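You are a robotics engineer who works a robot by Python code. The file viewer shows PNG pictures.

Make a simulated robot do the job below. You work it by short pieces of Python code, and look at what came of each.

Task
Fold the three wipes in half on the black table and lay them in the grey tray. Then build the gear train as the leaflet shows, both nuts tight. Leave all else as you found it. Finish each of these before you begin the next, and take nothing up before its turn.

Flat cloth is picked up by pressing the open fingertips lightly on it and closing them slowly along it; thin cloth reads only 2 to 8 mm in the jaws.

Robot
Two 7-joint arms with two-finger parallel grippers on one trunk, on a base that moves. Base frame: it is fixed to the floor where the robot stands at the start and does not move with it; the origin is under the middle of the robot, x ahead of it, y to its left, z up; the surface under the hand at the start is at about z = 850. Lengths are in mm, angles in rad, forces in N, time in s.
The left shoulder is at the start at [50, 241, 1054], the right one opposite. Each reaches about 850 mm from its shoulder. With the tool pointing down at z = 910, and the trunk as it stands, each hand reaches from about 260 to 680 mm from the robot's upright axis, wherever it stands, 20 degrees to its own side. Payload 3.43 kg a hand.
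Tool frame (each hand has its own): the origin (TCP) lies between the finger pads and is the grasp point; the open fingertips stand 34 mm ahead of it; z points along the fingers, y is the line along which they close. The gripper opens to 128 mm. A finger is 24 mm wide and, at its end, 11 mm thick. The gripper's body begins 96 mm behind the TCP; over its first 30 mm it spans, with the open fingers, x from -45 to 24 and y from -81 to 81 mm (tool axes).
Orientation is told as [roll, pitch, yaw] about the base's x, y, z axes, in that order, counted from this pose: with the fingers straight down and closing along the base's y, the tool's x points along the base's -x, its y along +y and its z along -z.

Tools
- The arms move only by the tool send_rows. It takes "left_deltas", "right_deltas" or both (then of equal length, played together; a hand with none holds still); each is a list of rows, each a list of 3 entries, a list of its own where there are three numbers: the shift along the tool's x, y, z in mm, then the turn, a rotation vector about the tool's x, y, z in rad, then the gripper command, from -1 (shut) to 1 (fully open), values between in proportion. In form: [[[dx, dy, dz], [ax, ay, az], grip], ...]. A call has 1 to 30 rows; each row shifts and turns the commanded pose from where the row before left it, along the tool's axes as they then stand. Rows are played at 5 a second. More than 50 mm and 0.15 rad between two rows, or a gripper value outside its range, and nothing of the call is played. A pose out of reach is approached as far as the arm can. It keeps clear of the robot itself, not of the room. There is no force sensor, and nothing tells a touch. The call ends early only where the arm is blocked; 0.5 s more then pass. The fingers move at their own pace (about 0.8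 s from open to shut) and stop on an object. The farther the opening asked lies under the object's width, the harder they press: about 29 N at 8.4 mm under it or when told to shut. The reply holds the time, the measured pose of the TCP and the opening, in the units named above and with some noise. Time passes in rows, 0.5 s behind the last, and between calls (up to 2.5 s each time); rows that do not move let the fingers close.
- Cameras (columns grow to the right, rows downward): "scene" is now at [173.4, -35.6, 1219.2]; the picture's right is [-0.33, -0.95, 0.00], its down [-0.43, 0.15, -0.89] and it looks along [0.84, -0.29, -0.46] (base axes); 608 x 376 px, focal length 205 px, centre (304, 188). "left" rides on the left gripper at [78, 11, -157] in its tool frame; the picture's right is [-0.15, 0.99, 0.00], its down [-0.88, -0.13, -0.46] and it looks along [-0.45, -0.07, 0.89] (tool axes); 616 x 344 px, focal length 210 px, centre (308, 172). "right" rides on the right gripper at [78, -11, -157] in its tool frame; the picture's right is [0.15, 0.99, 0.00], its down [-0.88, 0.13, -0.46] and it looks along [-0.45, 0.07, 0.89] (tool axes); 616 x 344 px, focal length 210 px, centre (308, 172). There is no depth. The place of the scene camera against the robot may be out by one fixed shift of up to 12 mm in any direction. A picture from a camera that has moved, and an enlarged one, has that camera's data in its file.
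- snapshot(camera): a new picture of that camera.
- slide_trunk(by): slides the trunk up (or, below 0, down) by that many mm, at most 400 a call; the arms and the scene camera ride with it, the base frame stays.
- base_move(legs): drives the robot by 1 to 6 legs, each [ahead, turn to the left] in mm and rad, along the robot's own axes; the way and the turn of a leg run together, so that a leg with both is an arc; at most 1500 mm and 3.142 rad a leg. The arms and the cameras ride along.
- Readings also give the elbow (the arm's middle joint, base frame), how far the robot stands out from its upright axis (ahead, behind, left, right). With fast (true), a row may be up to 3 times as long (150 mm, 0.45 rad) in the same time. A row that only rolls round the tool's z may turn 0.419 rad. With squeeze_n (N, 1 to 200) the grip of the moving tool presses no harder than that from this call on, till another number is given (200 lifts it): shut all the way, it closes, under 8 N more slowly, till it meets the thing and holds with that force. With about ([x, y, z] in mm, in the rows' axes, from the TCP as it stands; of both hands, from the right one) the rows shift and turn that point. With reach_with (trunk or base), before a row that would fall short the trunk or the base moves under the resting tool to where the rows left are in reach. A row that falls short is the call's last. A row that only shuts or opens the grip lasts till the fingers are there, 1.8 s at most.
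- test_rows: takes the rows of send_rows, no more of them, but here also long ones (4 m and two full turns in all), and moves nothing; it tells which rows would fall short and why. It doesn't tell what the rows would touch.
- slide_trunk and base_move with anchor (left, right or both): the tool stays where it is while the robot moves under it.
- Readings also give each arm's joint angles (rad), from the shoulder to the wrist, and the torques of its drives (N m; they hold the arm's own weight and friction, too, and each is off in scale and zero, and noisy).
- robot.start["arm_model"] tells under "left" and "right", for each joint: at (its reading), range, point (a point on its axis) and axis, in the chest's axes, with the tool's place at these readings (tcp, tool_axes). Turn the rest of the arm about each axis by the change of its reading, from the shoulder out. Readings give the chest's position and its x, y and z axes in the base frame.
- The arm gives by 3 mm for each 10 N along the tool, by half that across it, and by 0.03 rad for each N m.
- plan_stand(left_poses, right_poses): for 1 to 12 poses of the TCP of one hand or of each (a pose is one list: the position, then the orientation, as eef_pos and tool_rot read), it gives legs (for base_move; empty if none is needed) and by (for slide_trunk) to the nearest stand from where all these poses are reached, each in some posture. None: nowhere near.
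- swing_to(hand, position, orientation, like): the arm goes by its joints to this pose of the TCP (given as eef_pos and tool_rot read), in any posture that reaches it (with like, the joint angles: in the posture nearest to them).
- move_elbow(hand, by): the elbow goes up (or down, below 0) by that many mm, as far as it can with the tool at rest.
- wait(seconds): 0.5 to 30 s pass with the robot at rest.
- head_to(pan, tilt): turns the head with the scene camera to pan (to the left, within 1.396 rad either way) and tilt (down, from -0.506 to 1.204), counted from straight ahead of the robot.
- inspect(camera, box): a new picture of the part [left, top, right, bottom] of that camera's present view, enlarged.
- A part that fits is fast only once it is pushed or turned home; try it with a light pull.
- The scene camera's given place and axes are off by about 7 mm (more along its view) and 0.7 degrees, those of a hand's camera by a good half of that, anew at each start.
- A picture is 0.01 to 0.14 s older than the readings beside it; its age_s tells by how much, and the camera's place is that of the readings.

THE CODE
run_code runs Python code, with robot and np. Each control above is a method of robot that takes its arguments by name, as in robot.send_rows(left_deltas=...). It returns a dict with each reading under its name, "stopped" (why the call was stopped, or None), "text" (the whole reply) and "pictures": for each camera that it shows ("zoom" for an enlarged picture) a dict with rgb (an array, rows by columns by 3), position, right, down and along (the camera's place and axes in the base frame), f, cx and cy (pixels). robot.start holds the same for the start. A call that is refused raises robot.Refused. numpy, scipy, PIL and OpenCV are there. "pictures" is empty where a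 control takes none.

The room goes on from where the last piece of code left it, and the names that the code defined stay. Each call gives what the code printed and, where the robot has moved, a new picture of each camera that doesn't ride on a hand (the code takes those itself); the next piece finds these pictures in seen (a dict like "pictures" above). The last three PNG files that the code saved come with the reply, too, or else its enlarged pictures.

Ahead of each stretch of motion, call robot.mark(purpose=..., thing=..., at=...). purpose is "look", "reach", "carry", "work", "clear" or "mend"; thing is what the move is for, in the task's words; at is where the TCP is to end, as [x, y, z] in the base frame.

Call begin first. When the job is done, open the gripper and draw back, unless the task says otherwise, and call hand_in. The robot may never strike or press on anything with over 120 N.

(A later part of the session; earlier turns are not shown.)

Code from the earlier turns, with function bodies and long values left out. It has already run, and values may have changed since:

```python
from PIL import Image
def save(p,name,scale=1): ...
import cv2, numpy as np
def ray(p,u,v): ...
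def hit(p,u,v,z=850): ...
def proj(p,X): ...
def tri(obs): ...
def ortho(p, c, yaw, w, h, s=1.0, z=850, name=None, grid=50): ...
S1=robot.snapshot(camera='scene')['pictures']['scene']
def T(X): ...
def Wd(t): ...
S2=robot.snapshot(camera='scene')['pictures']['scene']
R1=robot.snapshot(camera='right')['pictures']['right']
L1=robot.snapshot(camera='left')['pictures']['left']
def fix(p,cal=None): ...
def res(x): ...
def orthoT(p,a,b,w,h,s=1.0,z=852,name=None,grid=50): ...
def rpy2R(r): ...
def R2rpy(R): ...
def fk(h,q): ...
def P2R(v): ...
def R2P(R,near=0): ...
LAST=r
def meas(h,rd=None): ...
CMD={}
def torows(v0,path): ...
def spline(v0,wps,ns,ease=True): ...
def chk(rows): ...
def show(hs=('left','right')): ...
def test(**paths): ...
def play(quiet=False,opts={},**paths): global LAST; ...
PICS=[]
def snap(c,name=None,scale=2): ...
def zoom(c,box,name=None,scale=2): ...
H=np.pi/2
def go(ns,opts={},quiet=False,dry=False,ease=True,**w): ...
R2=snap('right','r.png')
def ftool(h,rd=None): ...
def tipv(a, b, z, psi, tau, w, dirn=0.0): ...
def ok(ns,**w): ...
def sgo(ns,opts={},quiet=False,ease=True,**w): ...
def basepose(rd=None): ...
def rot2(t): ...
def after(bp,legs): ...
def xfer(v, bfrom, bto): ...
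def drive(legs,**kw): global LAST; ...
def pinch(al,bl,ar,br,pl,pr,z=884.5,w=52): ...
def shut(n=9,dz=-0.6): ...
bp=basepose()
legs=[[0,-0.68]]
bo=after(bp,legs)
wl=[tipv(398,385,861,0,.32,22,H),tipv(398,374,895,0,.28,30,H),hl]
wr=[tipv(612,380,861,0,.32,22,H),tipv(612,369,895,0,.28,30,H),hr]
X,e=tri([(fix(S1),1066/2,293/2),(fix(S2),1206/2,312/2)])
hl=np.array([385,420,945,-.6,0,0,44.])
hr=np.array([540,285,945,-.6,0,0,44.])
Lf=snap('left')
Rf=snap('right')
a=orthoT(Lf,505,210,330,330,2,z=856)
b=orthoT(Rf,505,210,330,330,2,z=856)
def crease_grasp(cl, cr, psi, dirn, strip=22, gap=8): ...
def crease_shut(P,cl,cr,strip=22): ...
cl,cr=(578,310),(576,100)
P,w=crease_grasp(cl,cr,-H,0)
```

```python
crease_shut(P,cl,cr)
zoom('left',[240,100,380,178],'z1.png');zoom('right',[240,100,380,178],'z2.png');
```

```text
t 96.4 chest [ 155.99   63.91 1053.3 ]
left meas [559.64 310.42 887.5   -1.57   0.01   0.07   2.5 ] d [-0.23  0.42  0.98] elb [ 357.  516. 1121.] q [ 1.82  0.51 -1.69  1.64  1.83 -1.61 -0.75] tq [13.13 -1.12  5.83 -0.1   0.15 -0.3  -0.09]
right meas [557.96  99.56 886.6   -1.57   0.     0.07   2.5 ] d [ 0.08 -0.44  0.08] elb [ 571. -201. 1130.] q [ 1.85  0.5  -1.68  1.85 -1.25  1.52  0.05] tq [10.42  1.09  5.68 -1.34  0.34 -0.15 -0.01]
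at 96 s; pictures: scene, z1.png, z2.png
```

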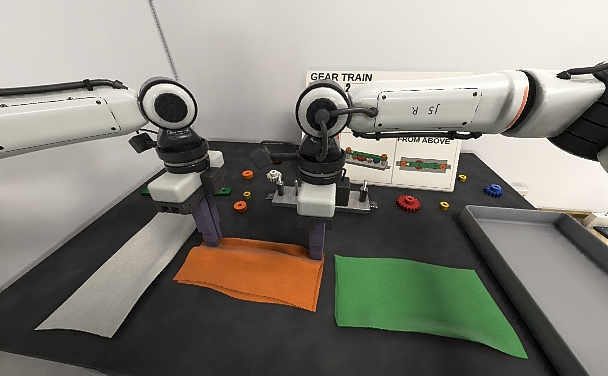

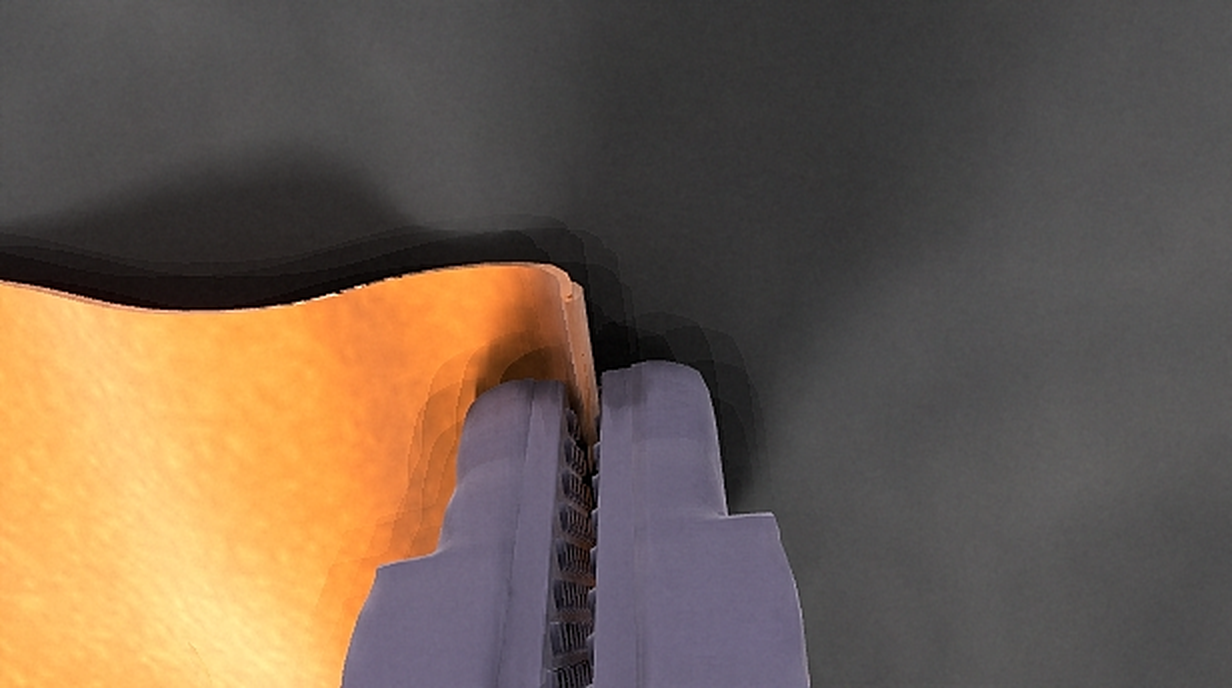

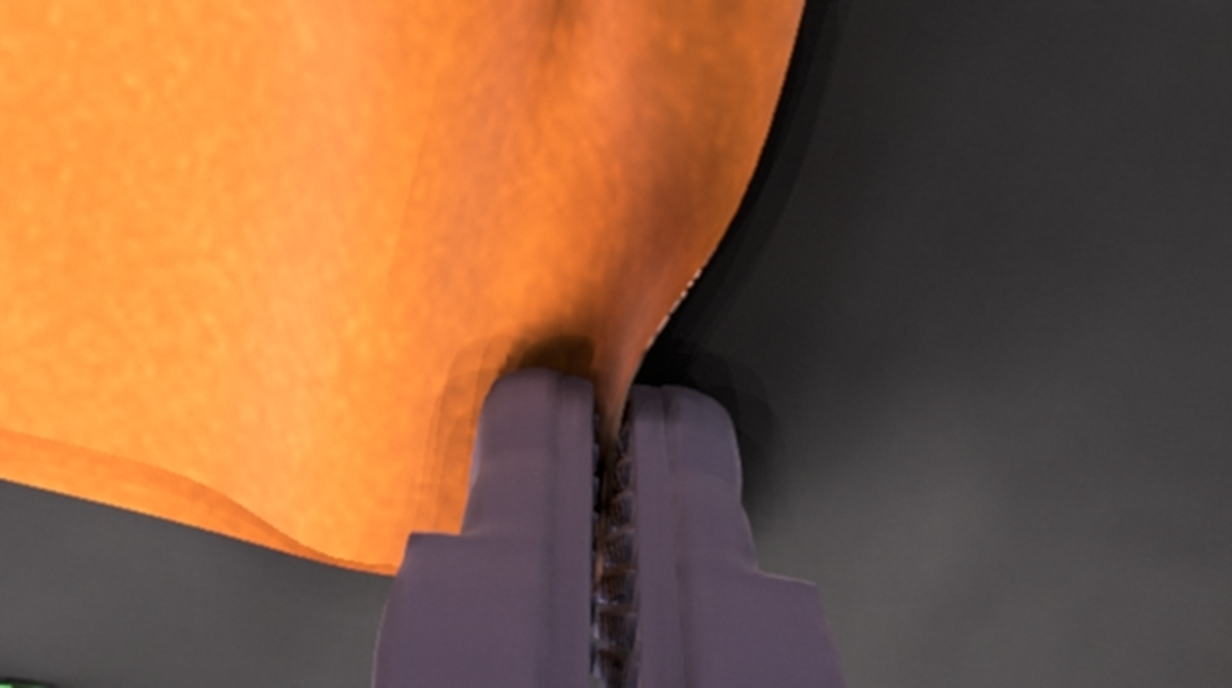

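```python
def trunk(by,**kw):
    global LAST
    z0=LAST['chest position'][2];LAST=robot.slide_trunk(by=by,**kw);dz=LAST['chest position'][2]-z0
    for h in CMD:
        if kw.get('anchor') not in (h,'both'): CMD[h][2]+=dz
        m=meas(h); print(h,'ride err',(m-CMD[h])[:6].round(3))
        if np.abs(m-CMD[h])[:3].max()>1.5: CMD[h][:6]=m[:6]
    print('chest z',LAST['chest position'][2],basepose(),LAST['stopped'])
robot.mark(purpose='carry',thing='orange wipe',at=Wd([445,-280,893]).tolist())
sgo([2,4],left=[[558,310,897,-H,0,.05,0],[548,310,968,-H,0,0,0]],right=[[556,100,897,-H,0,.05,0],[546,100,968,-H,0,0,0]])
trunk(80)
Lg=snap('left','l.png');Rg=snap('right','r.png');zoom('scene',[150,140,370,290],'z1.png');
```

```text
t 98.0 chest [ 155.99   64.05 1054.  ]
left meas [547.55 310.13 968.6   -1.57   0.01   0.     2.3 ] d [-0.45  0.13  0.6 ] elb [ 339.  519. 1158.] q [ 1.96  0.54 -1.61  1.66  1.92 -1.71 -0.72] tq [13.12 -1.07  6.2  -1.18 -0.03 -0.01 -0.04]
right meas [545.23  99.64 968.7   -1.57  -0.     0.     2.5 ] d [-0.77 -0.36  0.7 ] elb [ 556. -198. 1173.] q [ 2.    0.48 -1.58  1.84 -1.15  1.65  0.1 ] tq [10.32  0.32  5.24 -2.42  0.17 -0.11  0.  ]
left ride err [-0.03  0.13  0.1  -0.    0.01  0.  ]
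right ride err [-0.14 -0.45 -0.9  -0.   -0.    0.  ]
chest z 1133.8 [156.14  64.04   0.29] None
at 100 s; pictures: scene, l.png, r.png, z1.png
```

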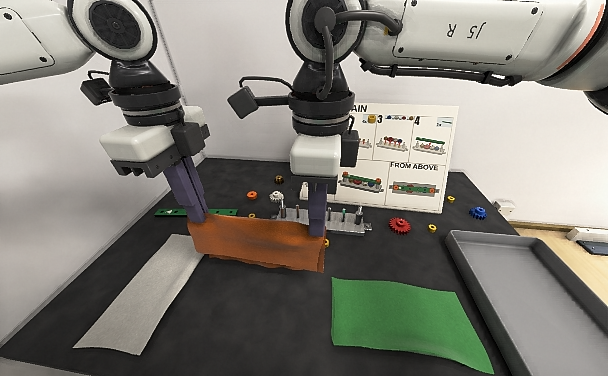

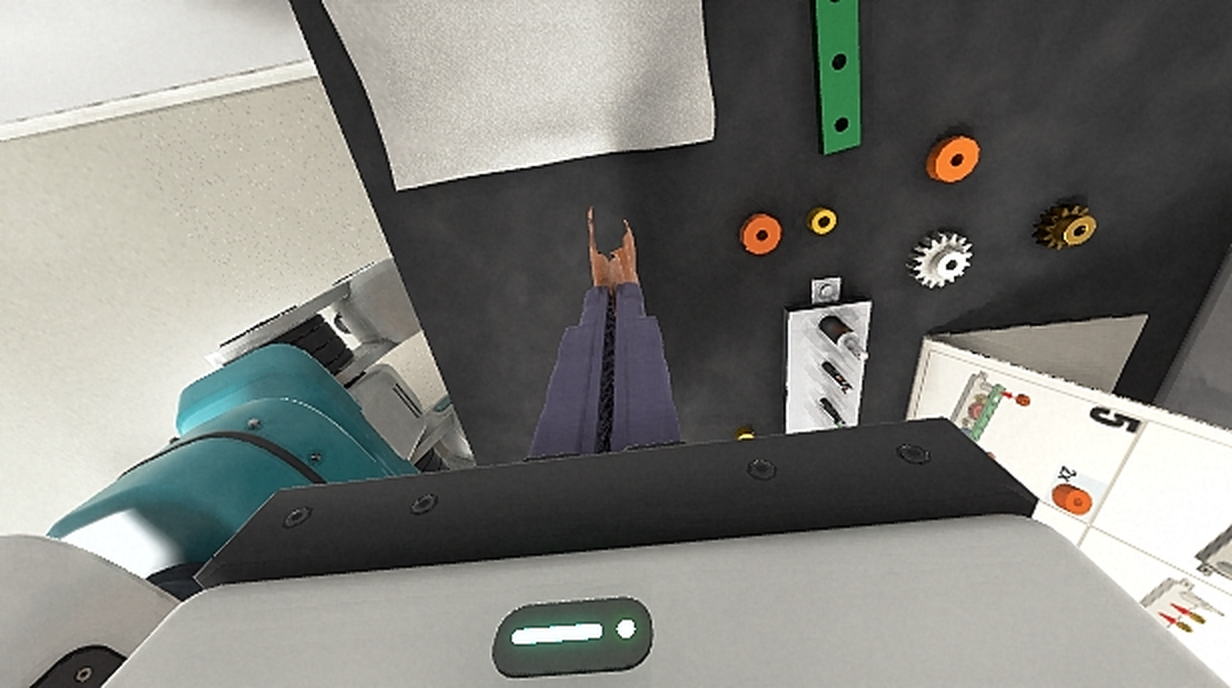

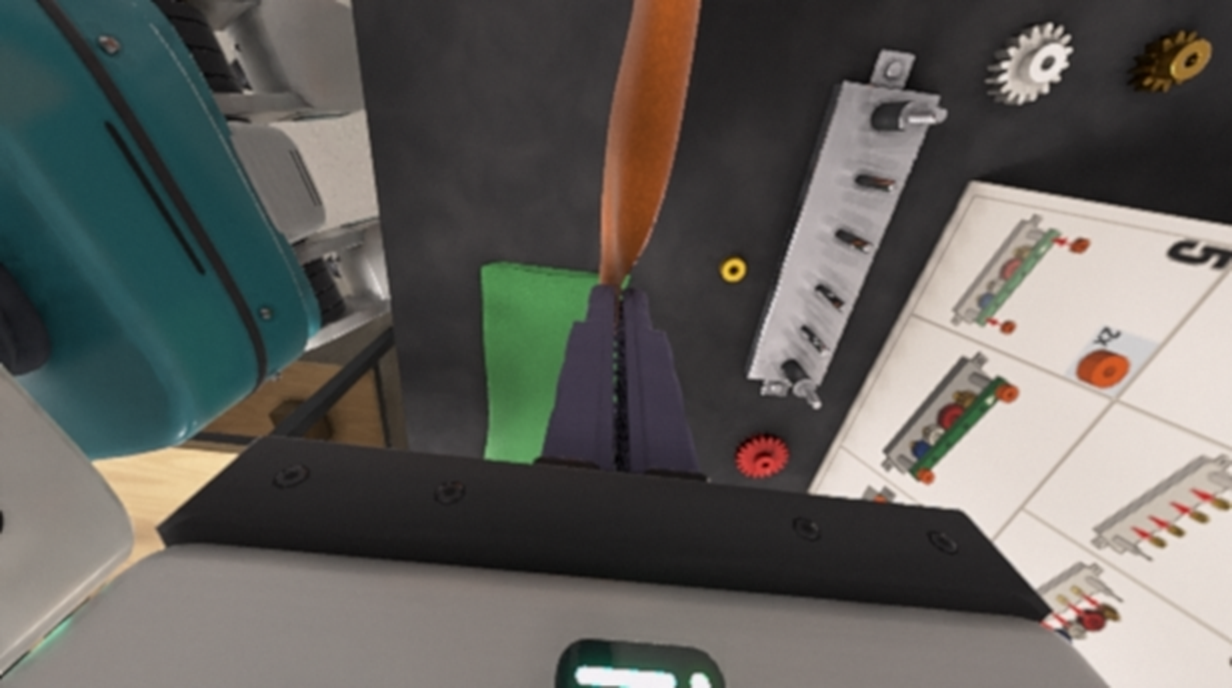

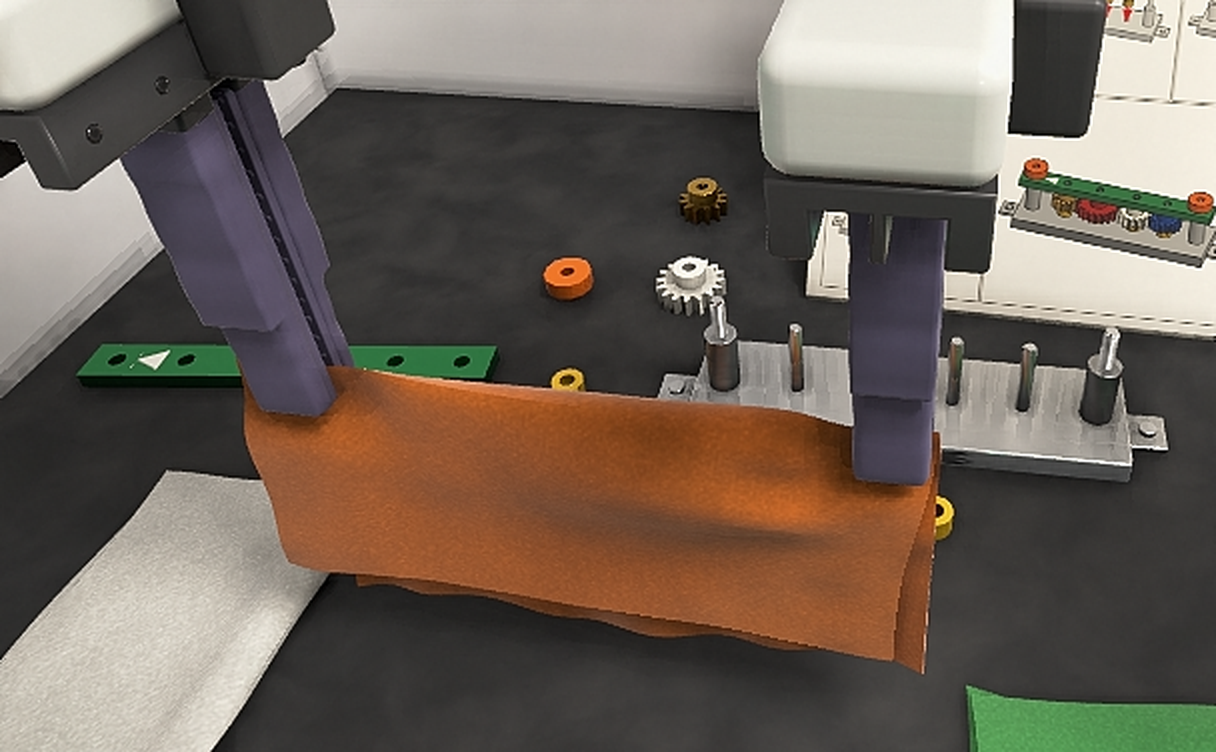

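```python
Z=zoom('scene',[150,140,370,290])
for o in([(Z,289,562),(Lg,590,207)],[(Z,358,586),(Lg,627,220)]):
    X,e=tri([(fix(p),u/2,v/2) for p,u,v in o]);print(T(X),e)
def hita(p,u,v,a):
    d=T(ray(p,u,v));o=T(p['position']);return o+d*(a-o[0])/d[0]
print(hita(fix(Z),893/2,660/2,540),hita(fix(Z),923/2,673/2,550))
# tray rim
X,e=tri([(fix(R2),947/2,440/2),(fix(PICS[-1] if False else R1),545/2,443/2),(fix(S2),712/2,342/2)]);print('rim far left',T(X),e)
X,e=tri([(fix(R2),358/2,380/2),(fix(L1),172/2,259/2),(fix(S2),857/2,543/2)]);print('rim near left',T(X),e)
orthoT(S2,550,-320,400,450,2,z=886,name='o0.png');
```

```text
[535.98 342.66 930.99] [array([-3.81,  2.18]), array([2.03, 1.26])]
[553.84 327.83 897.24] [array([ 1.99, -1.4 ]), array([-1.09, -0.66])]
[540.    96.11 910.16] [550.    84.17 886.9 ]
rim far left [ 694.46 -214.57  896.15] [array([ 0.8 , -1.98]), array([ 0.07, -0.17]), array([ 0.79, -0.34])]
rim near left [ 386.31 -217.76  896.04] [array([ 0.69, -1.83]), array([-0.31, -0.2 ]), array([ 0.85, -0.59])]
at 101 s; pictures: o0.png
```

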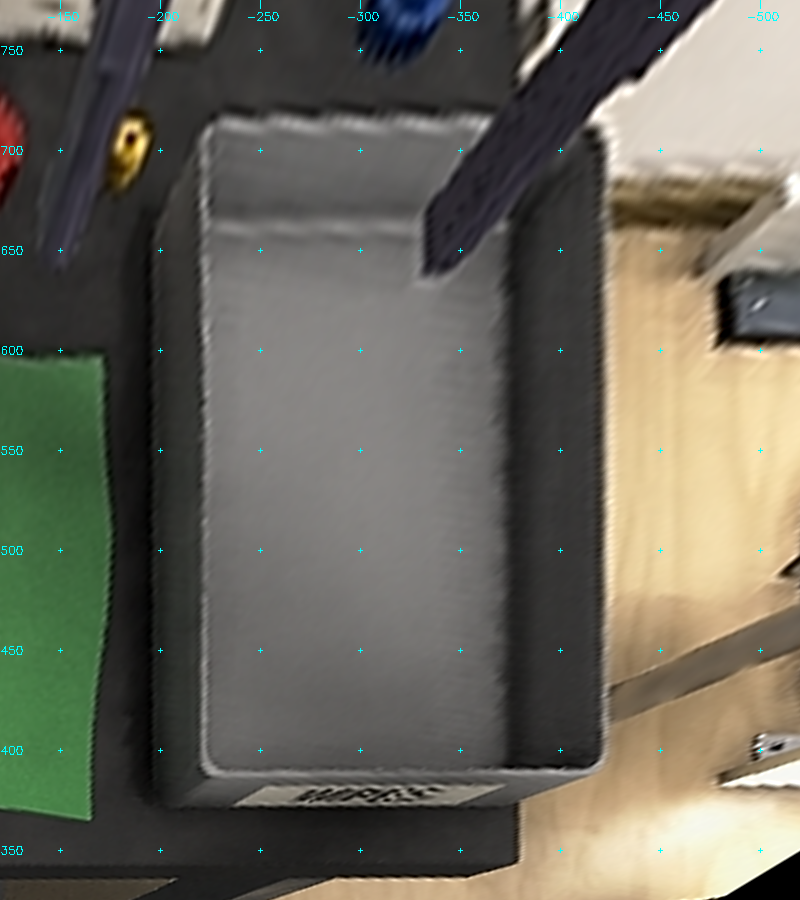

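```python
robot.mark(purpose='carry',thing='orange wipe',at=Wd([437,-375,895]).tolist())
sgo([3],left=[[575,300,1072,-H-.1,0,0,0]],right=[[553,91,1072,-H-.1,0,0,0]])
drive([[0,-1.45]])
PI=np.pi
lay=[(-255,1025,0.),(-252,990,0),(-268,956,.03),(-300,916,.1),(-340,881,.17),(-367,862,.22)]
wl=[tipv(647,b,z,-PI,t,0,H) for b,z,t in lay];wr=[tipv(437,b,z,-PI,t,0,H) for b,z,t in lay]
wl=[tipv(647,b,z,-PI,t,0,H) for b,z,t in lay]
print(CMD, wl[-1], ok([7,3,3,3,3,3],left=wl,right=wr))
snap('left','l.png');snap('right','r.png');
```

```text
t 102.2 chest [ 155.99   64.05 1133.8 ]
left meas [ 574.45  299.69 1072.4    -1.67    0.01    0.      2.3 ] d [-0.55 -0.31  0.4 ] elb [ 357.  496. 1246.] q [ 1.97  0.44 -1.58  1.5   1.92 -1.76 -0.87] tq [14.13  0.18  5.7  -0.45 -0.21  0.13  0.  ]
right meas [ 552.65   91.09 1072.3    -1.67   -0.      0.      2.5 ] d [-0.35  0.09  0.3 ] elb [ 549. -206. 1265.] q [ 2.05  0.5  -1.58  1.8  -1.1   1.69  0.15] tq [10.26  0.32  5.14 -2.76  0.08 -0.09 -0.01]
left ride err [-0.32  0.64  0.5  -0.    0.   -0.  ]
right ride err [ 0.03 -0.04  0.1  -0.    0.    0.  ]
base [155.99  64.05  -0.77] want [155.99  64.05  -1.16] stopped in leg 1: the robot was blocked (the scanner: something stands in the base's way); the commanded pose is now the measured one z 1133.8 [540.0, 280.0, 420.0, 430.0]
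left hand would fall short: row 17, 18, 19, 20, 21, 22 (row 17: the arm is stretched; short by 10.0 mm and 0.017 rad; no clear posture reaches the last pose from here; it does with the base 200.0 mm ahead and 0.0 to the left; with reach_with the robot looks for a place from which the rows are in reach)
{'left': array([ 566.17, -186.93, 1072.  ,   -2.73,    0.  ,    0.  ,    0.  ]), 'right': array([ 372.93, -269.54, 1072.  ,   -2.73,    0.  ,    0.  ,    0.  ])} [np.float64(647.0), np.float64(-374.4198071847496), np.float64(895.1805132772406), -3.141592653589793, np.float64(0.22), np.float64(-1.3471114790620885e-17), 0] False
at 110 s; pictures: scene, l.png, r.png
```

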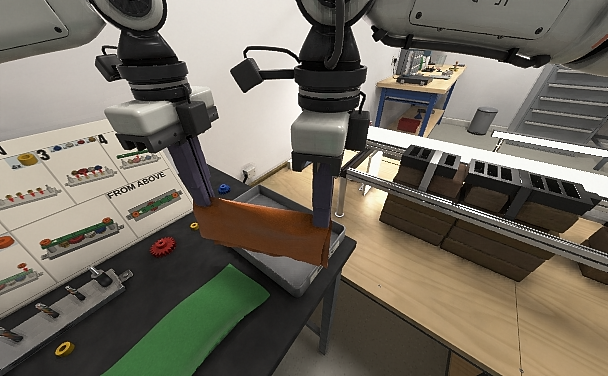

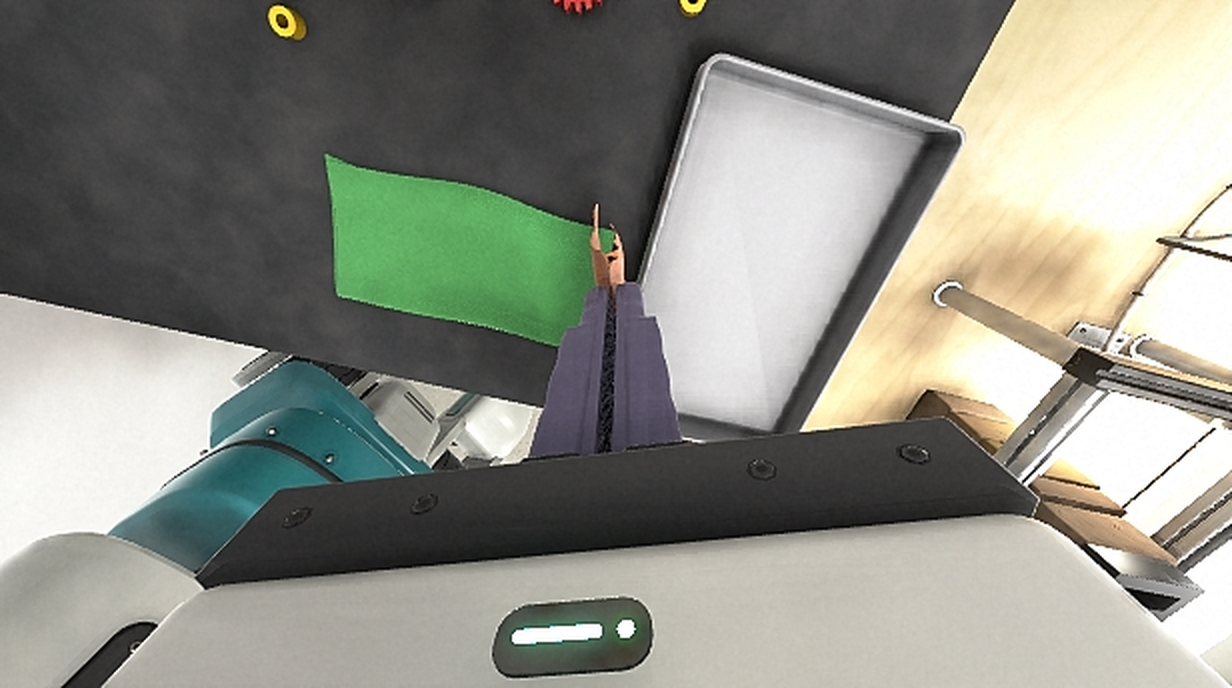

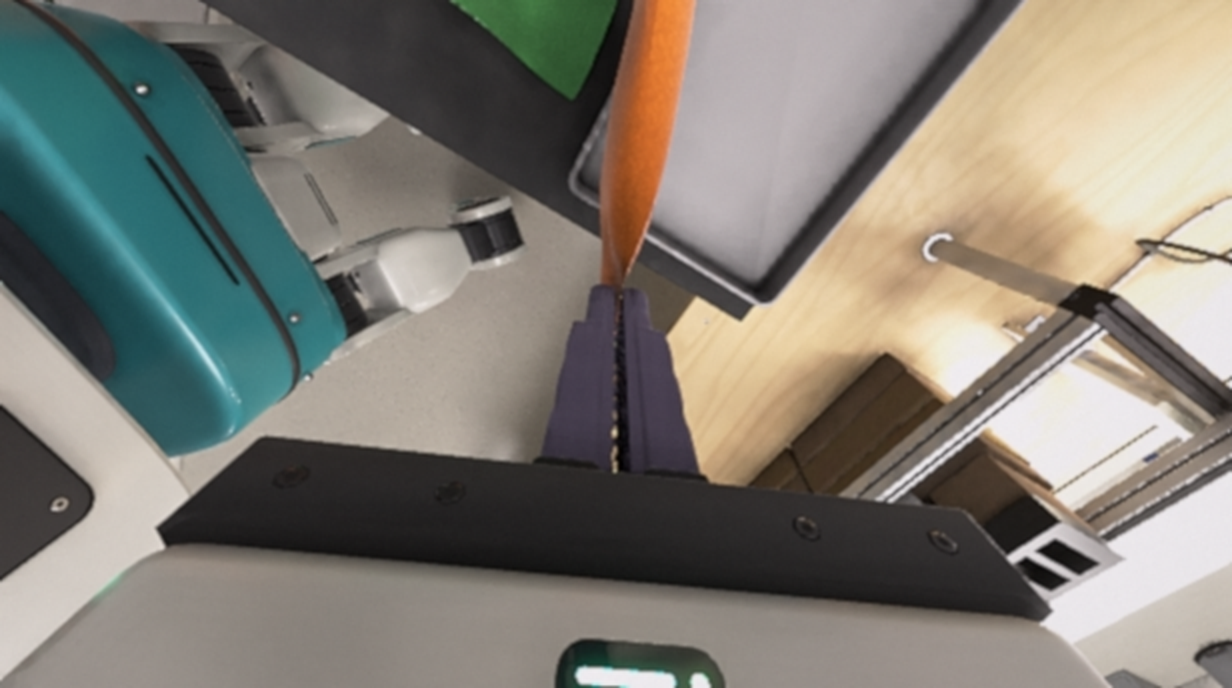

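```python
for h in CMD: CMD[h][:6]=meas(h)[:6]
robot.mark(purpose='carry',thing='orange wipe',at=Wd([437,-375,895]).tolist())
sgo([5],left=[tipv(642,-255,1022,-PI,0,0,H)],right=[tipv(432,-255,1022,-PI,0,0,H)])
trunk(-78,anchor='both')
drive([[0,-0.38]],anchor='both')
show()
snap('left','l.png');snap('right','r.png');
```

```text
t 111.0 chest [ 155.99   63.91 1133.8 ]
left meas [ 642.3  -255.52 1055.6    -3.14    0.      0.      2.3 ] d [ 0.3  -0.52 -0.4 ] elb [ 606.   35. 1222.] q [ 1.86  0.23 -1.57  0.95  1.77 -1.79 -1.63] tq [16.32  0.49  4.6   0.27 -0.17  0.17 -0.04]
right meas [ 432.34 -254.91 1055.6    -3.14   -0.     -0.      2.5 ] d [ 0.34  0.09 -0.4 ] elb [ 163. -386. 1269.] q [ 2.04  0.31 -1.66  1.61 -1.13  1.62  0.52] tq [11.11  2.12  5.57 -2.46  0.07 -0.29  0.  ]
left ride err [0.03 0.05 0.3  0.   0.   0.  ]
right ride err [ 0.12 -0.26  0.2   0.   -0.   -0.  ]
chest z 1055.9 [156.06  63.83  -0.77] None
left ride err [-3.45 -4.84 -0.2  -0.01 -0.   -0.  ]
right ride err [-2.74 -2.33  0.   -0.01  0.    0.  ]
base [155.92  63.98  -1.16] want [156.06  63.83  -1.15] None z 1056.4 [560.0, 280.0, 510.0, 300.0]
left meas [ 638.55 -259.84 1055.8    -3.15   -0.     -0.      2.3 ] d [0. 0. 0.] elb [ 669.   11. 1166.] q [ 2.06  0.8  -1.57  1.34  1.84 -1.99 -1.4 ] tq [12.94 -3.43  5.33  0.07 -0.13 -0.03  0.  ]
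right meas [ 429.26 -257.33 1056.     -3.15    0.      0.      2.5 ] d [0. 0. 0.] elb [ 140. -272. 1214.] q [ 2.13 -0.24 -1.52  0.96 -1.07  1.81  0.12] tq [10.94  5.49  4.18 -2.9   0.18 -0.13  0.08]
at 117 s; pictures: scene, l.png, r.png
```

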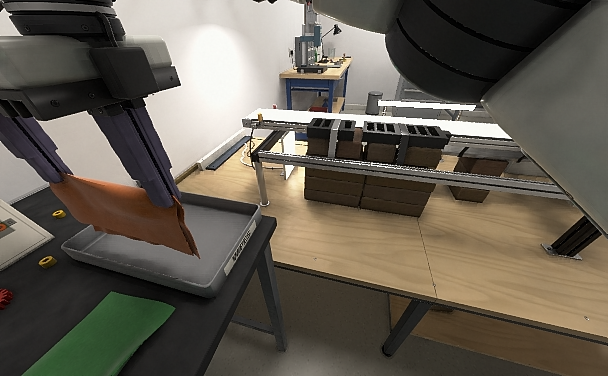

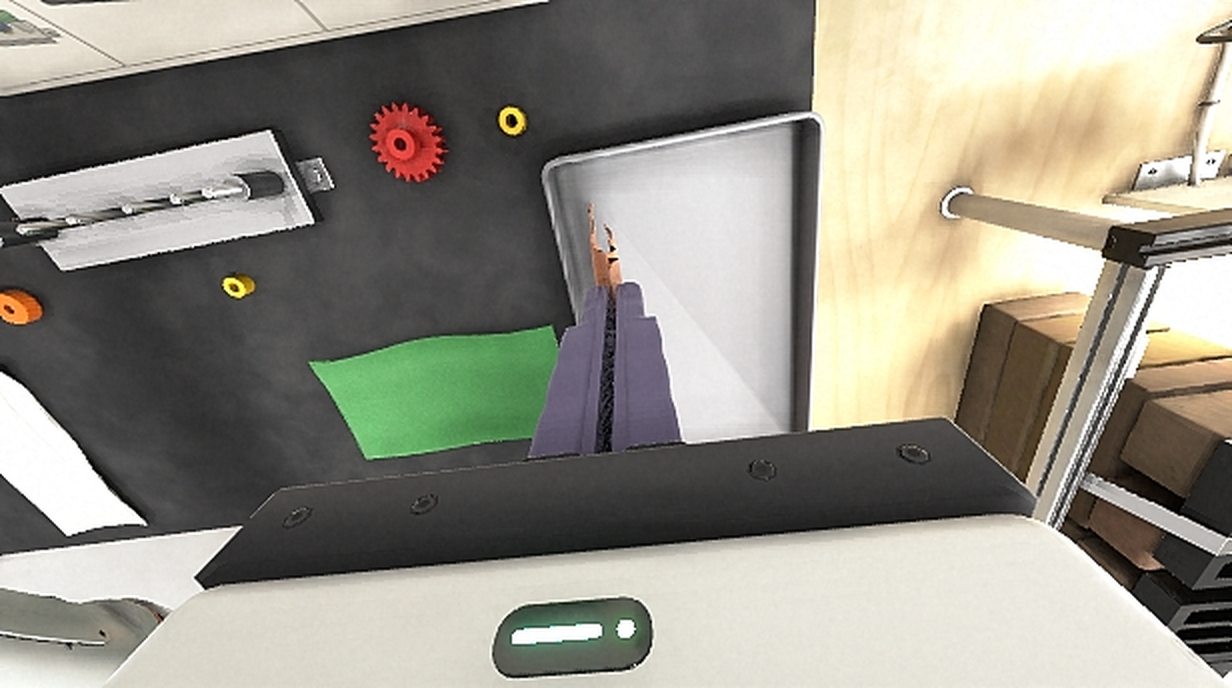

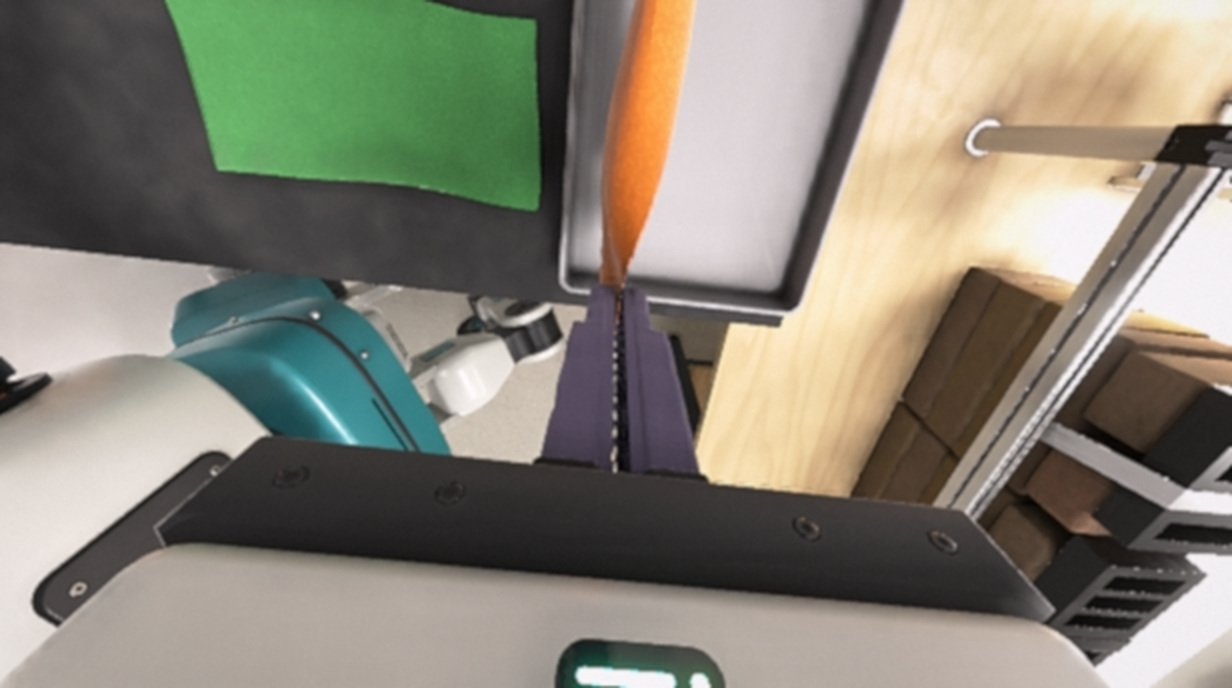

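```python
lay=[(-254,990,0),(-268,956,.02),(-300,916,.07),(-340,882,.12),(-368,864,.15)]
wl=[tipv(644,b,z,-PI,t,0,H) for b,z,t in lay];wr=[tipv(434,b,z,-PI,t,0,H) for b,z,t in lay]
robot.mark(purpose='carry',thing='orange wipe',at=Wd(wr[-1][:3]).tolist())
sgo([3,3,3,3,3],left=wl,right=wr)
Ld=snap('left','l.png');Rd=snap('right','r.png');zoom('scene',[50,170,290,310],'z1.png');
```

```text
t 121.0 chest [ 155.92   64.12 1056.5 ]
left meas [ 644.01 -372.88  897.4    -3.14    0.14    0.      2.3 ] d [ 0.01  0.21 -0.22] elb [ 606. -110. 1109.] q [ 1.76  0.4  -1.74  0.76  1.76 -1.77 -1.63] tq [16.72 -0.46  3.79  0.28 -0.16 -0.02  0.01]
right meas [ 433.45 -373.81  897.8    -3.14    0.14   -0.      2.5 ] d [-0.55 -0.73  0.18] elb [ 147. -315. 1112.] q [ 1.76 -0.2  -1.68  0.71 -1.2   1.65 -0.24] tq [13.9   1.61  3.99 -1.5   0.33 -0.04 -0.04]
at 121 s; pictures: scene, l.png, r.png, z1.png
```

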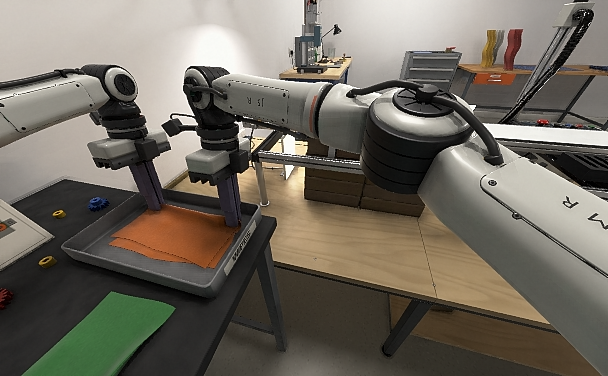

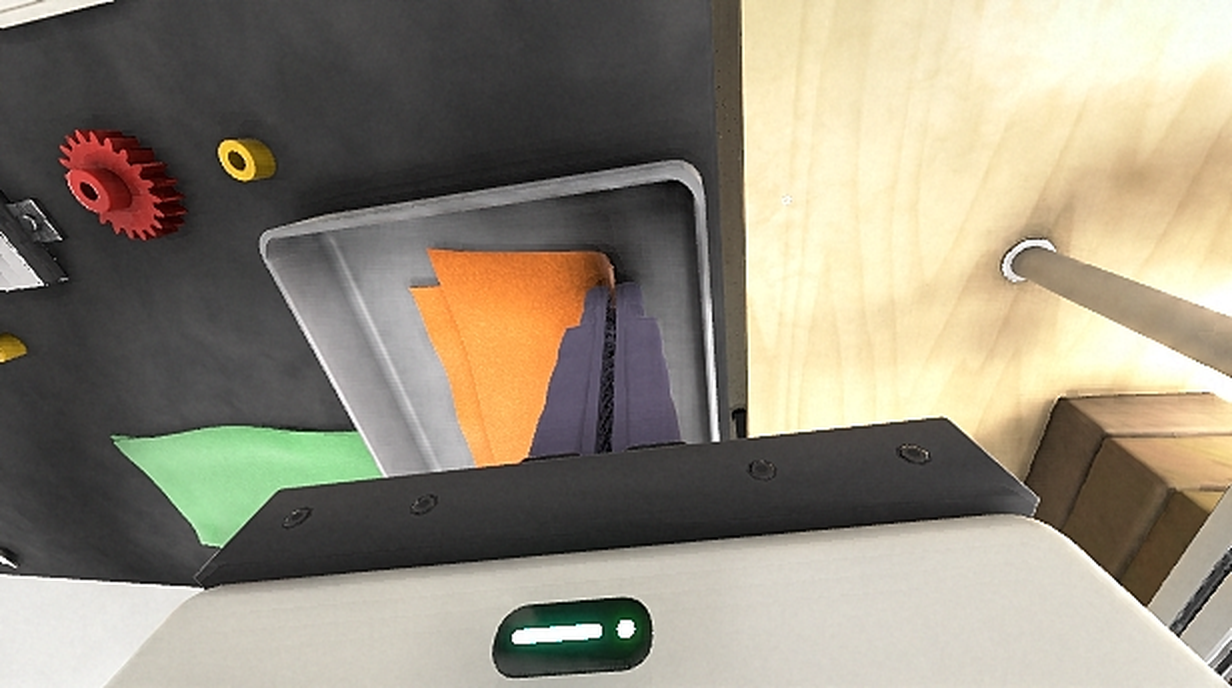

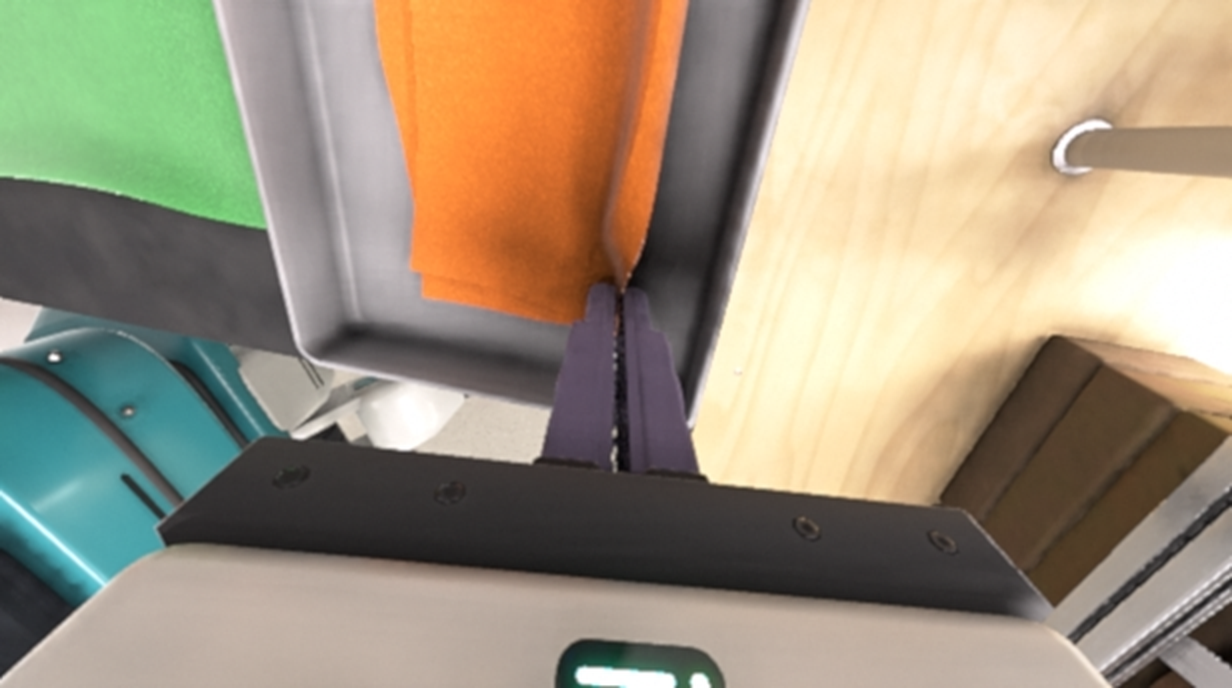

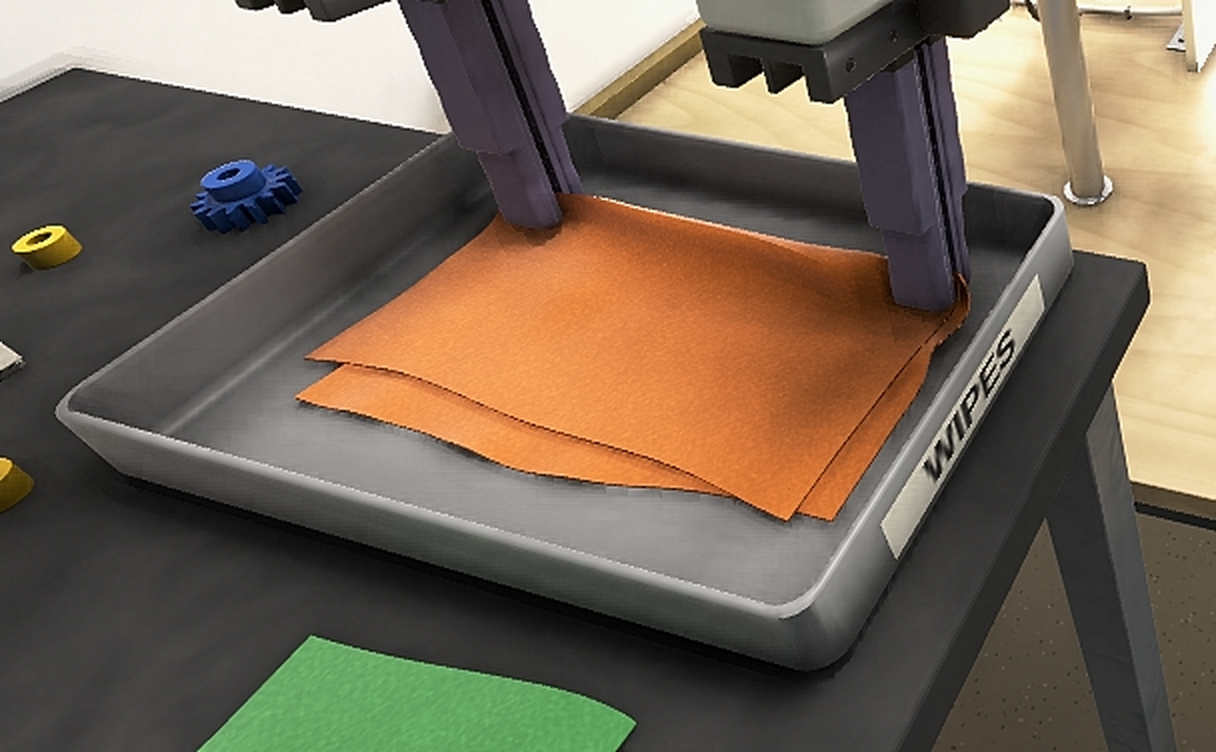

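```python
a=orthoT(Ld,540,-315,220,330,2.5,z=856);b=orthoT(Rd,540,-315,220,330,2.5,z=856)
Z=zoom('scene',[50,170,290,310]);c=orthoT(Z,540,-315,220,330,2.5,z=856)
Image.fromarray(np.hstack([a,b,c])).save('o0.png')
```

```text
at 121 s; pictures: o0.png
```

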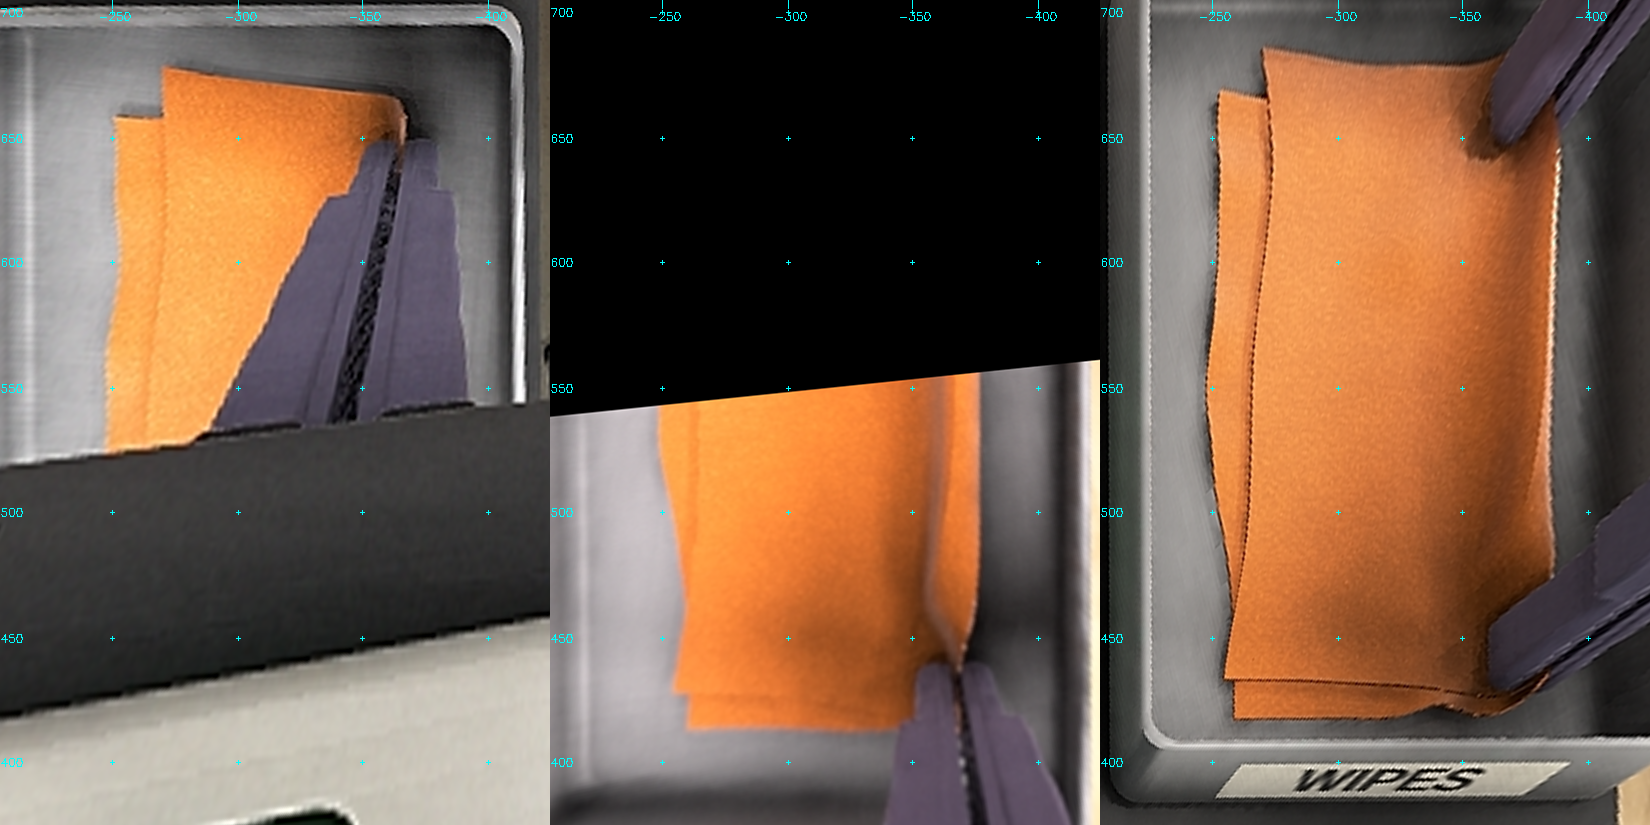

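```python
robot.mark(purpose='mend',thing='orange wipe',at=Wd([650,-295,890]).tolist())
sgo([3,3,4,2],left=[tipv(644,-369,866,-PI,.15,20,H),tipv(645,-372,895,-PI,.12,22,H),tipv(652,-297,875,-PI,0,0,H),tipv(652,-296,858,-PI,0,0,H)])
for zz in (890,888.5,887):
    if meas('left')[2]-CMD['left'][2]>0.7: break
    go([1],left=[[652,-296,zz,-PI,0,0,0]])
Ld=snap('left','l.png');zoom('scene',[50,170,290,310],'z1.png');
```

```text
t 123.8 chest [ 156.06   63.97 1057.3 ]
left meas [ 651.84 -296.63  891.9    -3.14   -0.     -0.      0.  ] d [-0.16 -0.63 -0.1 ] elb [ 682.    2. 1109.] q [ 1.82  0.84 -1.73  1.42  1.73 -1.62 -1.4 ] tq [13.56 -2.16  6.04  0.51 -0.07  0.06 -0.01]
t 124.1 chest [ 155.92   64.12 1057.4 ]
left meas [ 651.7  -296.63  891.1    -3.14   -0.     -0.      0.  ] d [-0.3  -0.63  1.1 ] elb [ 682.    2. 1108.] q [ 1.81  0.84 -1.72  1.42  1.73 -1.62 -1.4 ] tq [11.89 -1.5   5.6   0.8  -0.11  0.28  0.  ]
at 124 s; pictures: scene, l.png, z1.png
```

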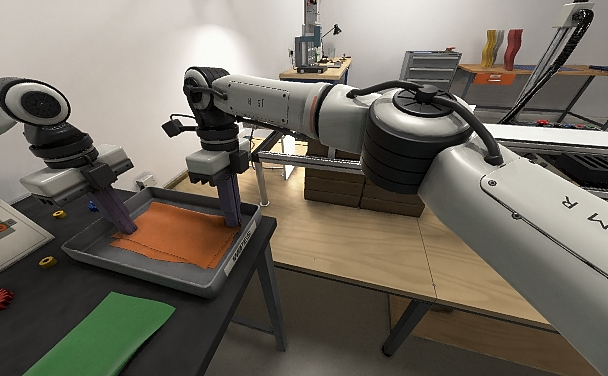

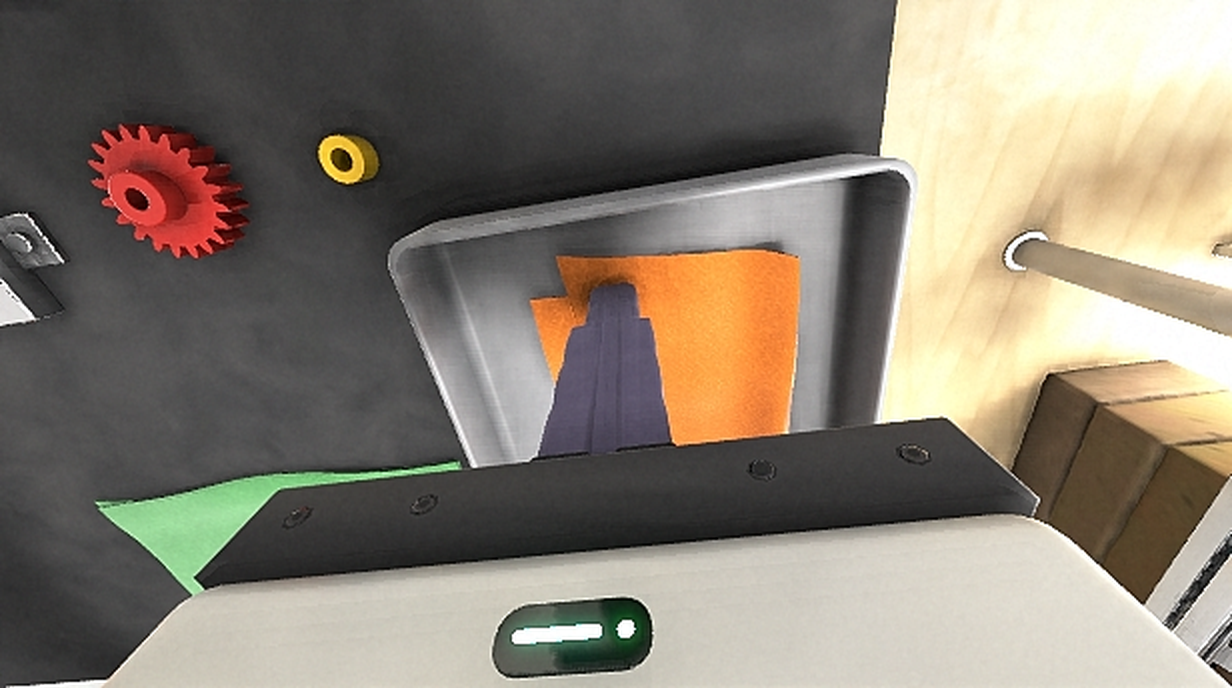

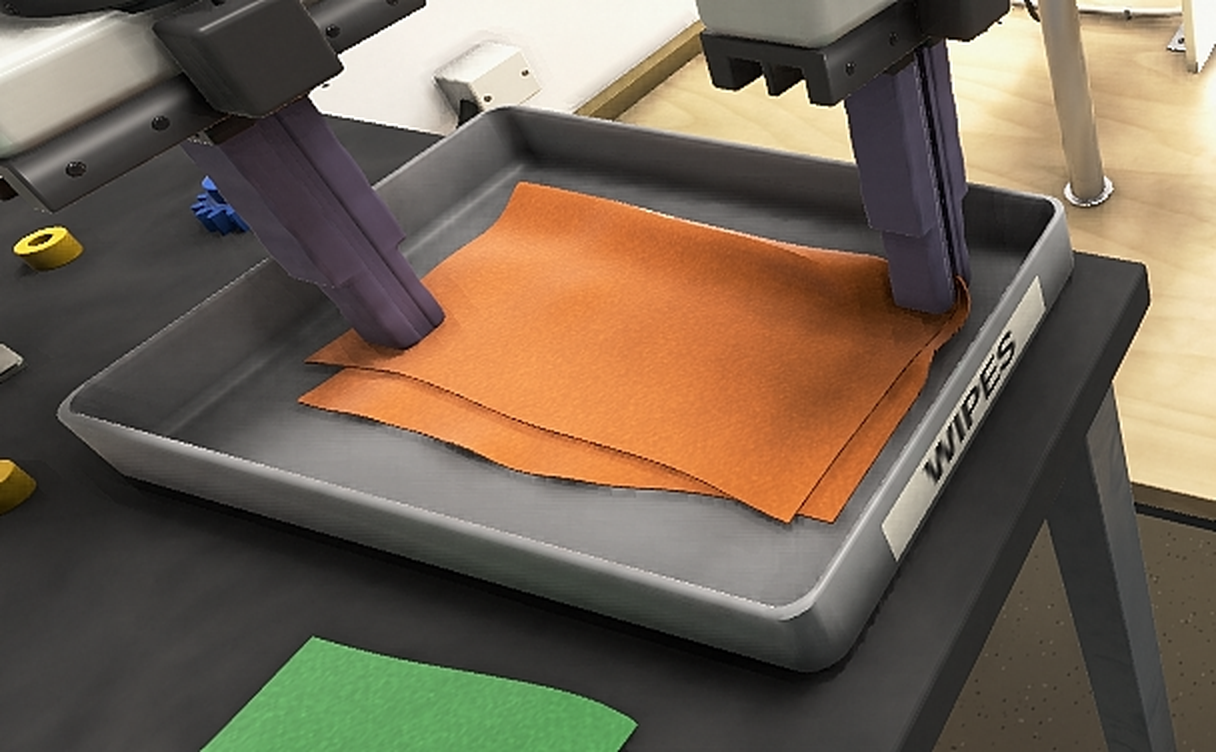

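```python
robot.mark(purpose='mend',thing='orange wipe',at=Wd([639,-277,890]).tolist())
go([5],left=[[639,-277,890,-PI,0,0,0]])
Ld=snap('left','l.png');Z=zoom('scene',[50,170,290,310],'z1.png')
a=orthoT(Ld,540,-315,220,330,2.5,z=856);c=orthoT(Z,540,-315,220,330,2.5,z=856)
Image.fromarray(np.hstack([a,c])).save('o0.png')
```

```text
t 125.6 chest [ 155.85   64.05 1057.3 ]
left meas [ 639.02 -277.46  891.1    -3.14   -0.     -0.      0.  ] d [ 0.02 -0.46  1.1 ] elb [ 688.   18. 1107.] q [ 1.82  0.89 -1.72  1.54  1.73 -1.62 -1.34] tq [11.72 -1.45  5.42  0.8   0.07 -0.16 -0.01]
at 126 s; pictures: scene, l.png, z1.png, o0.png
```

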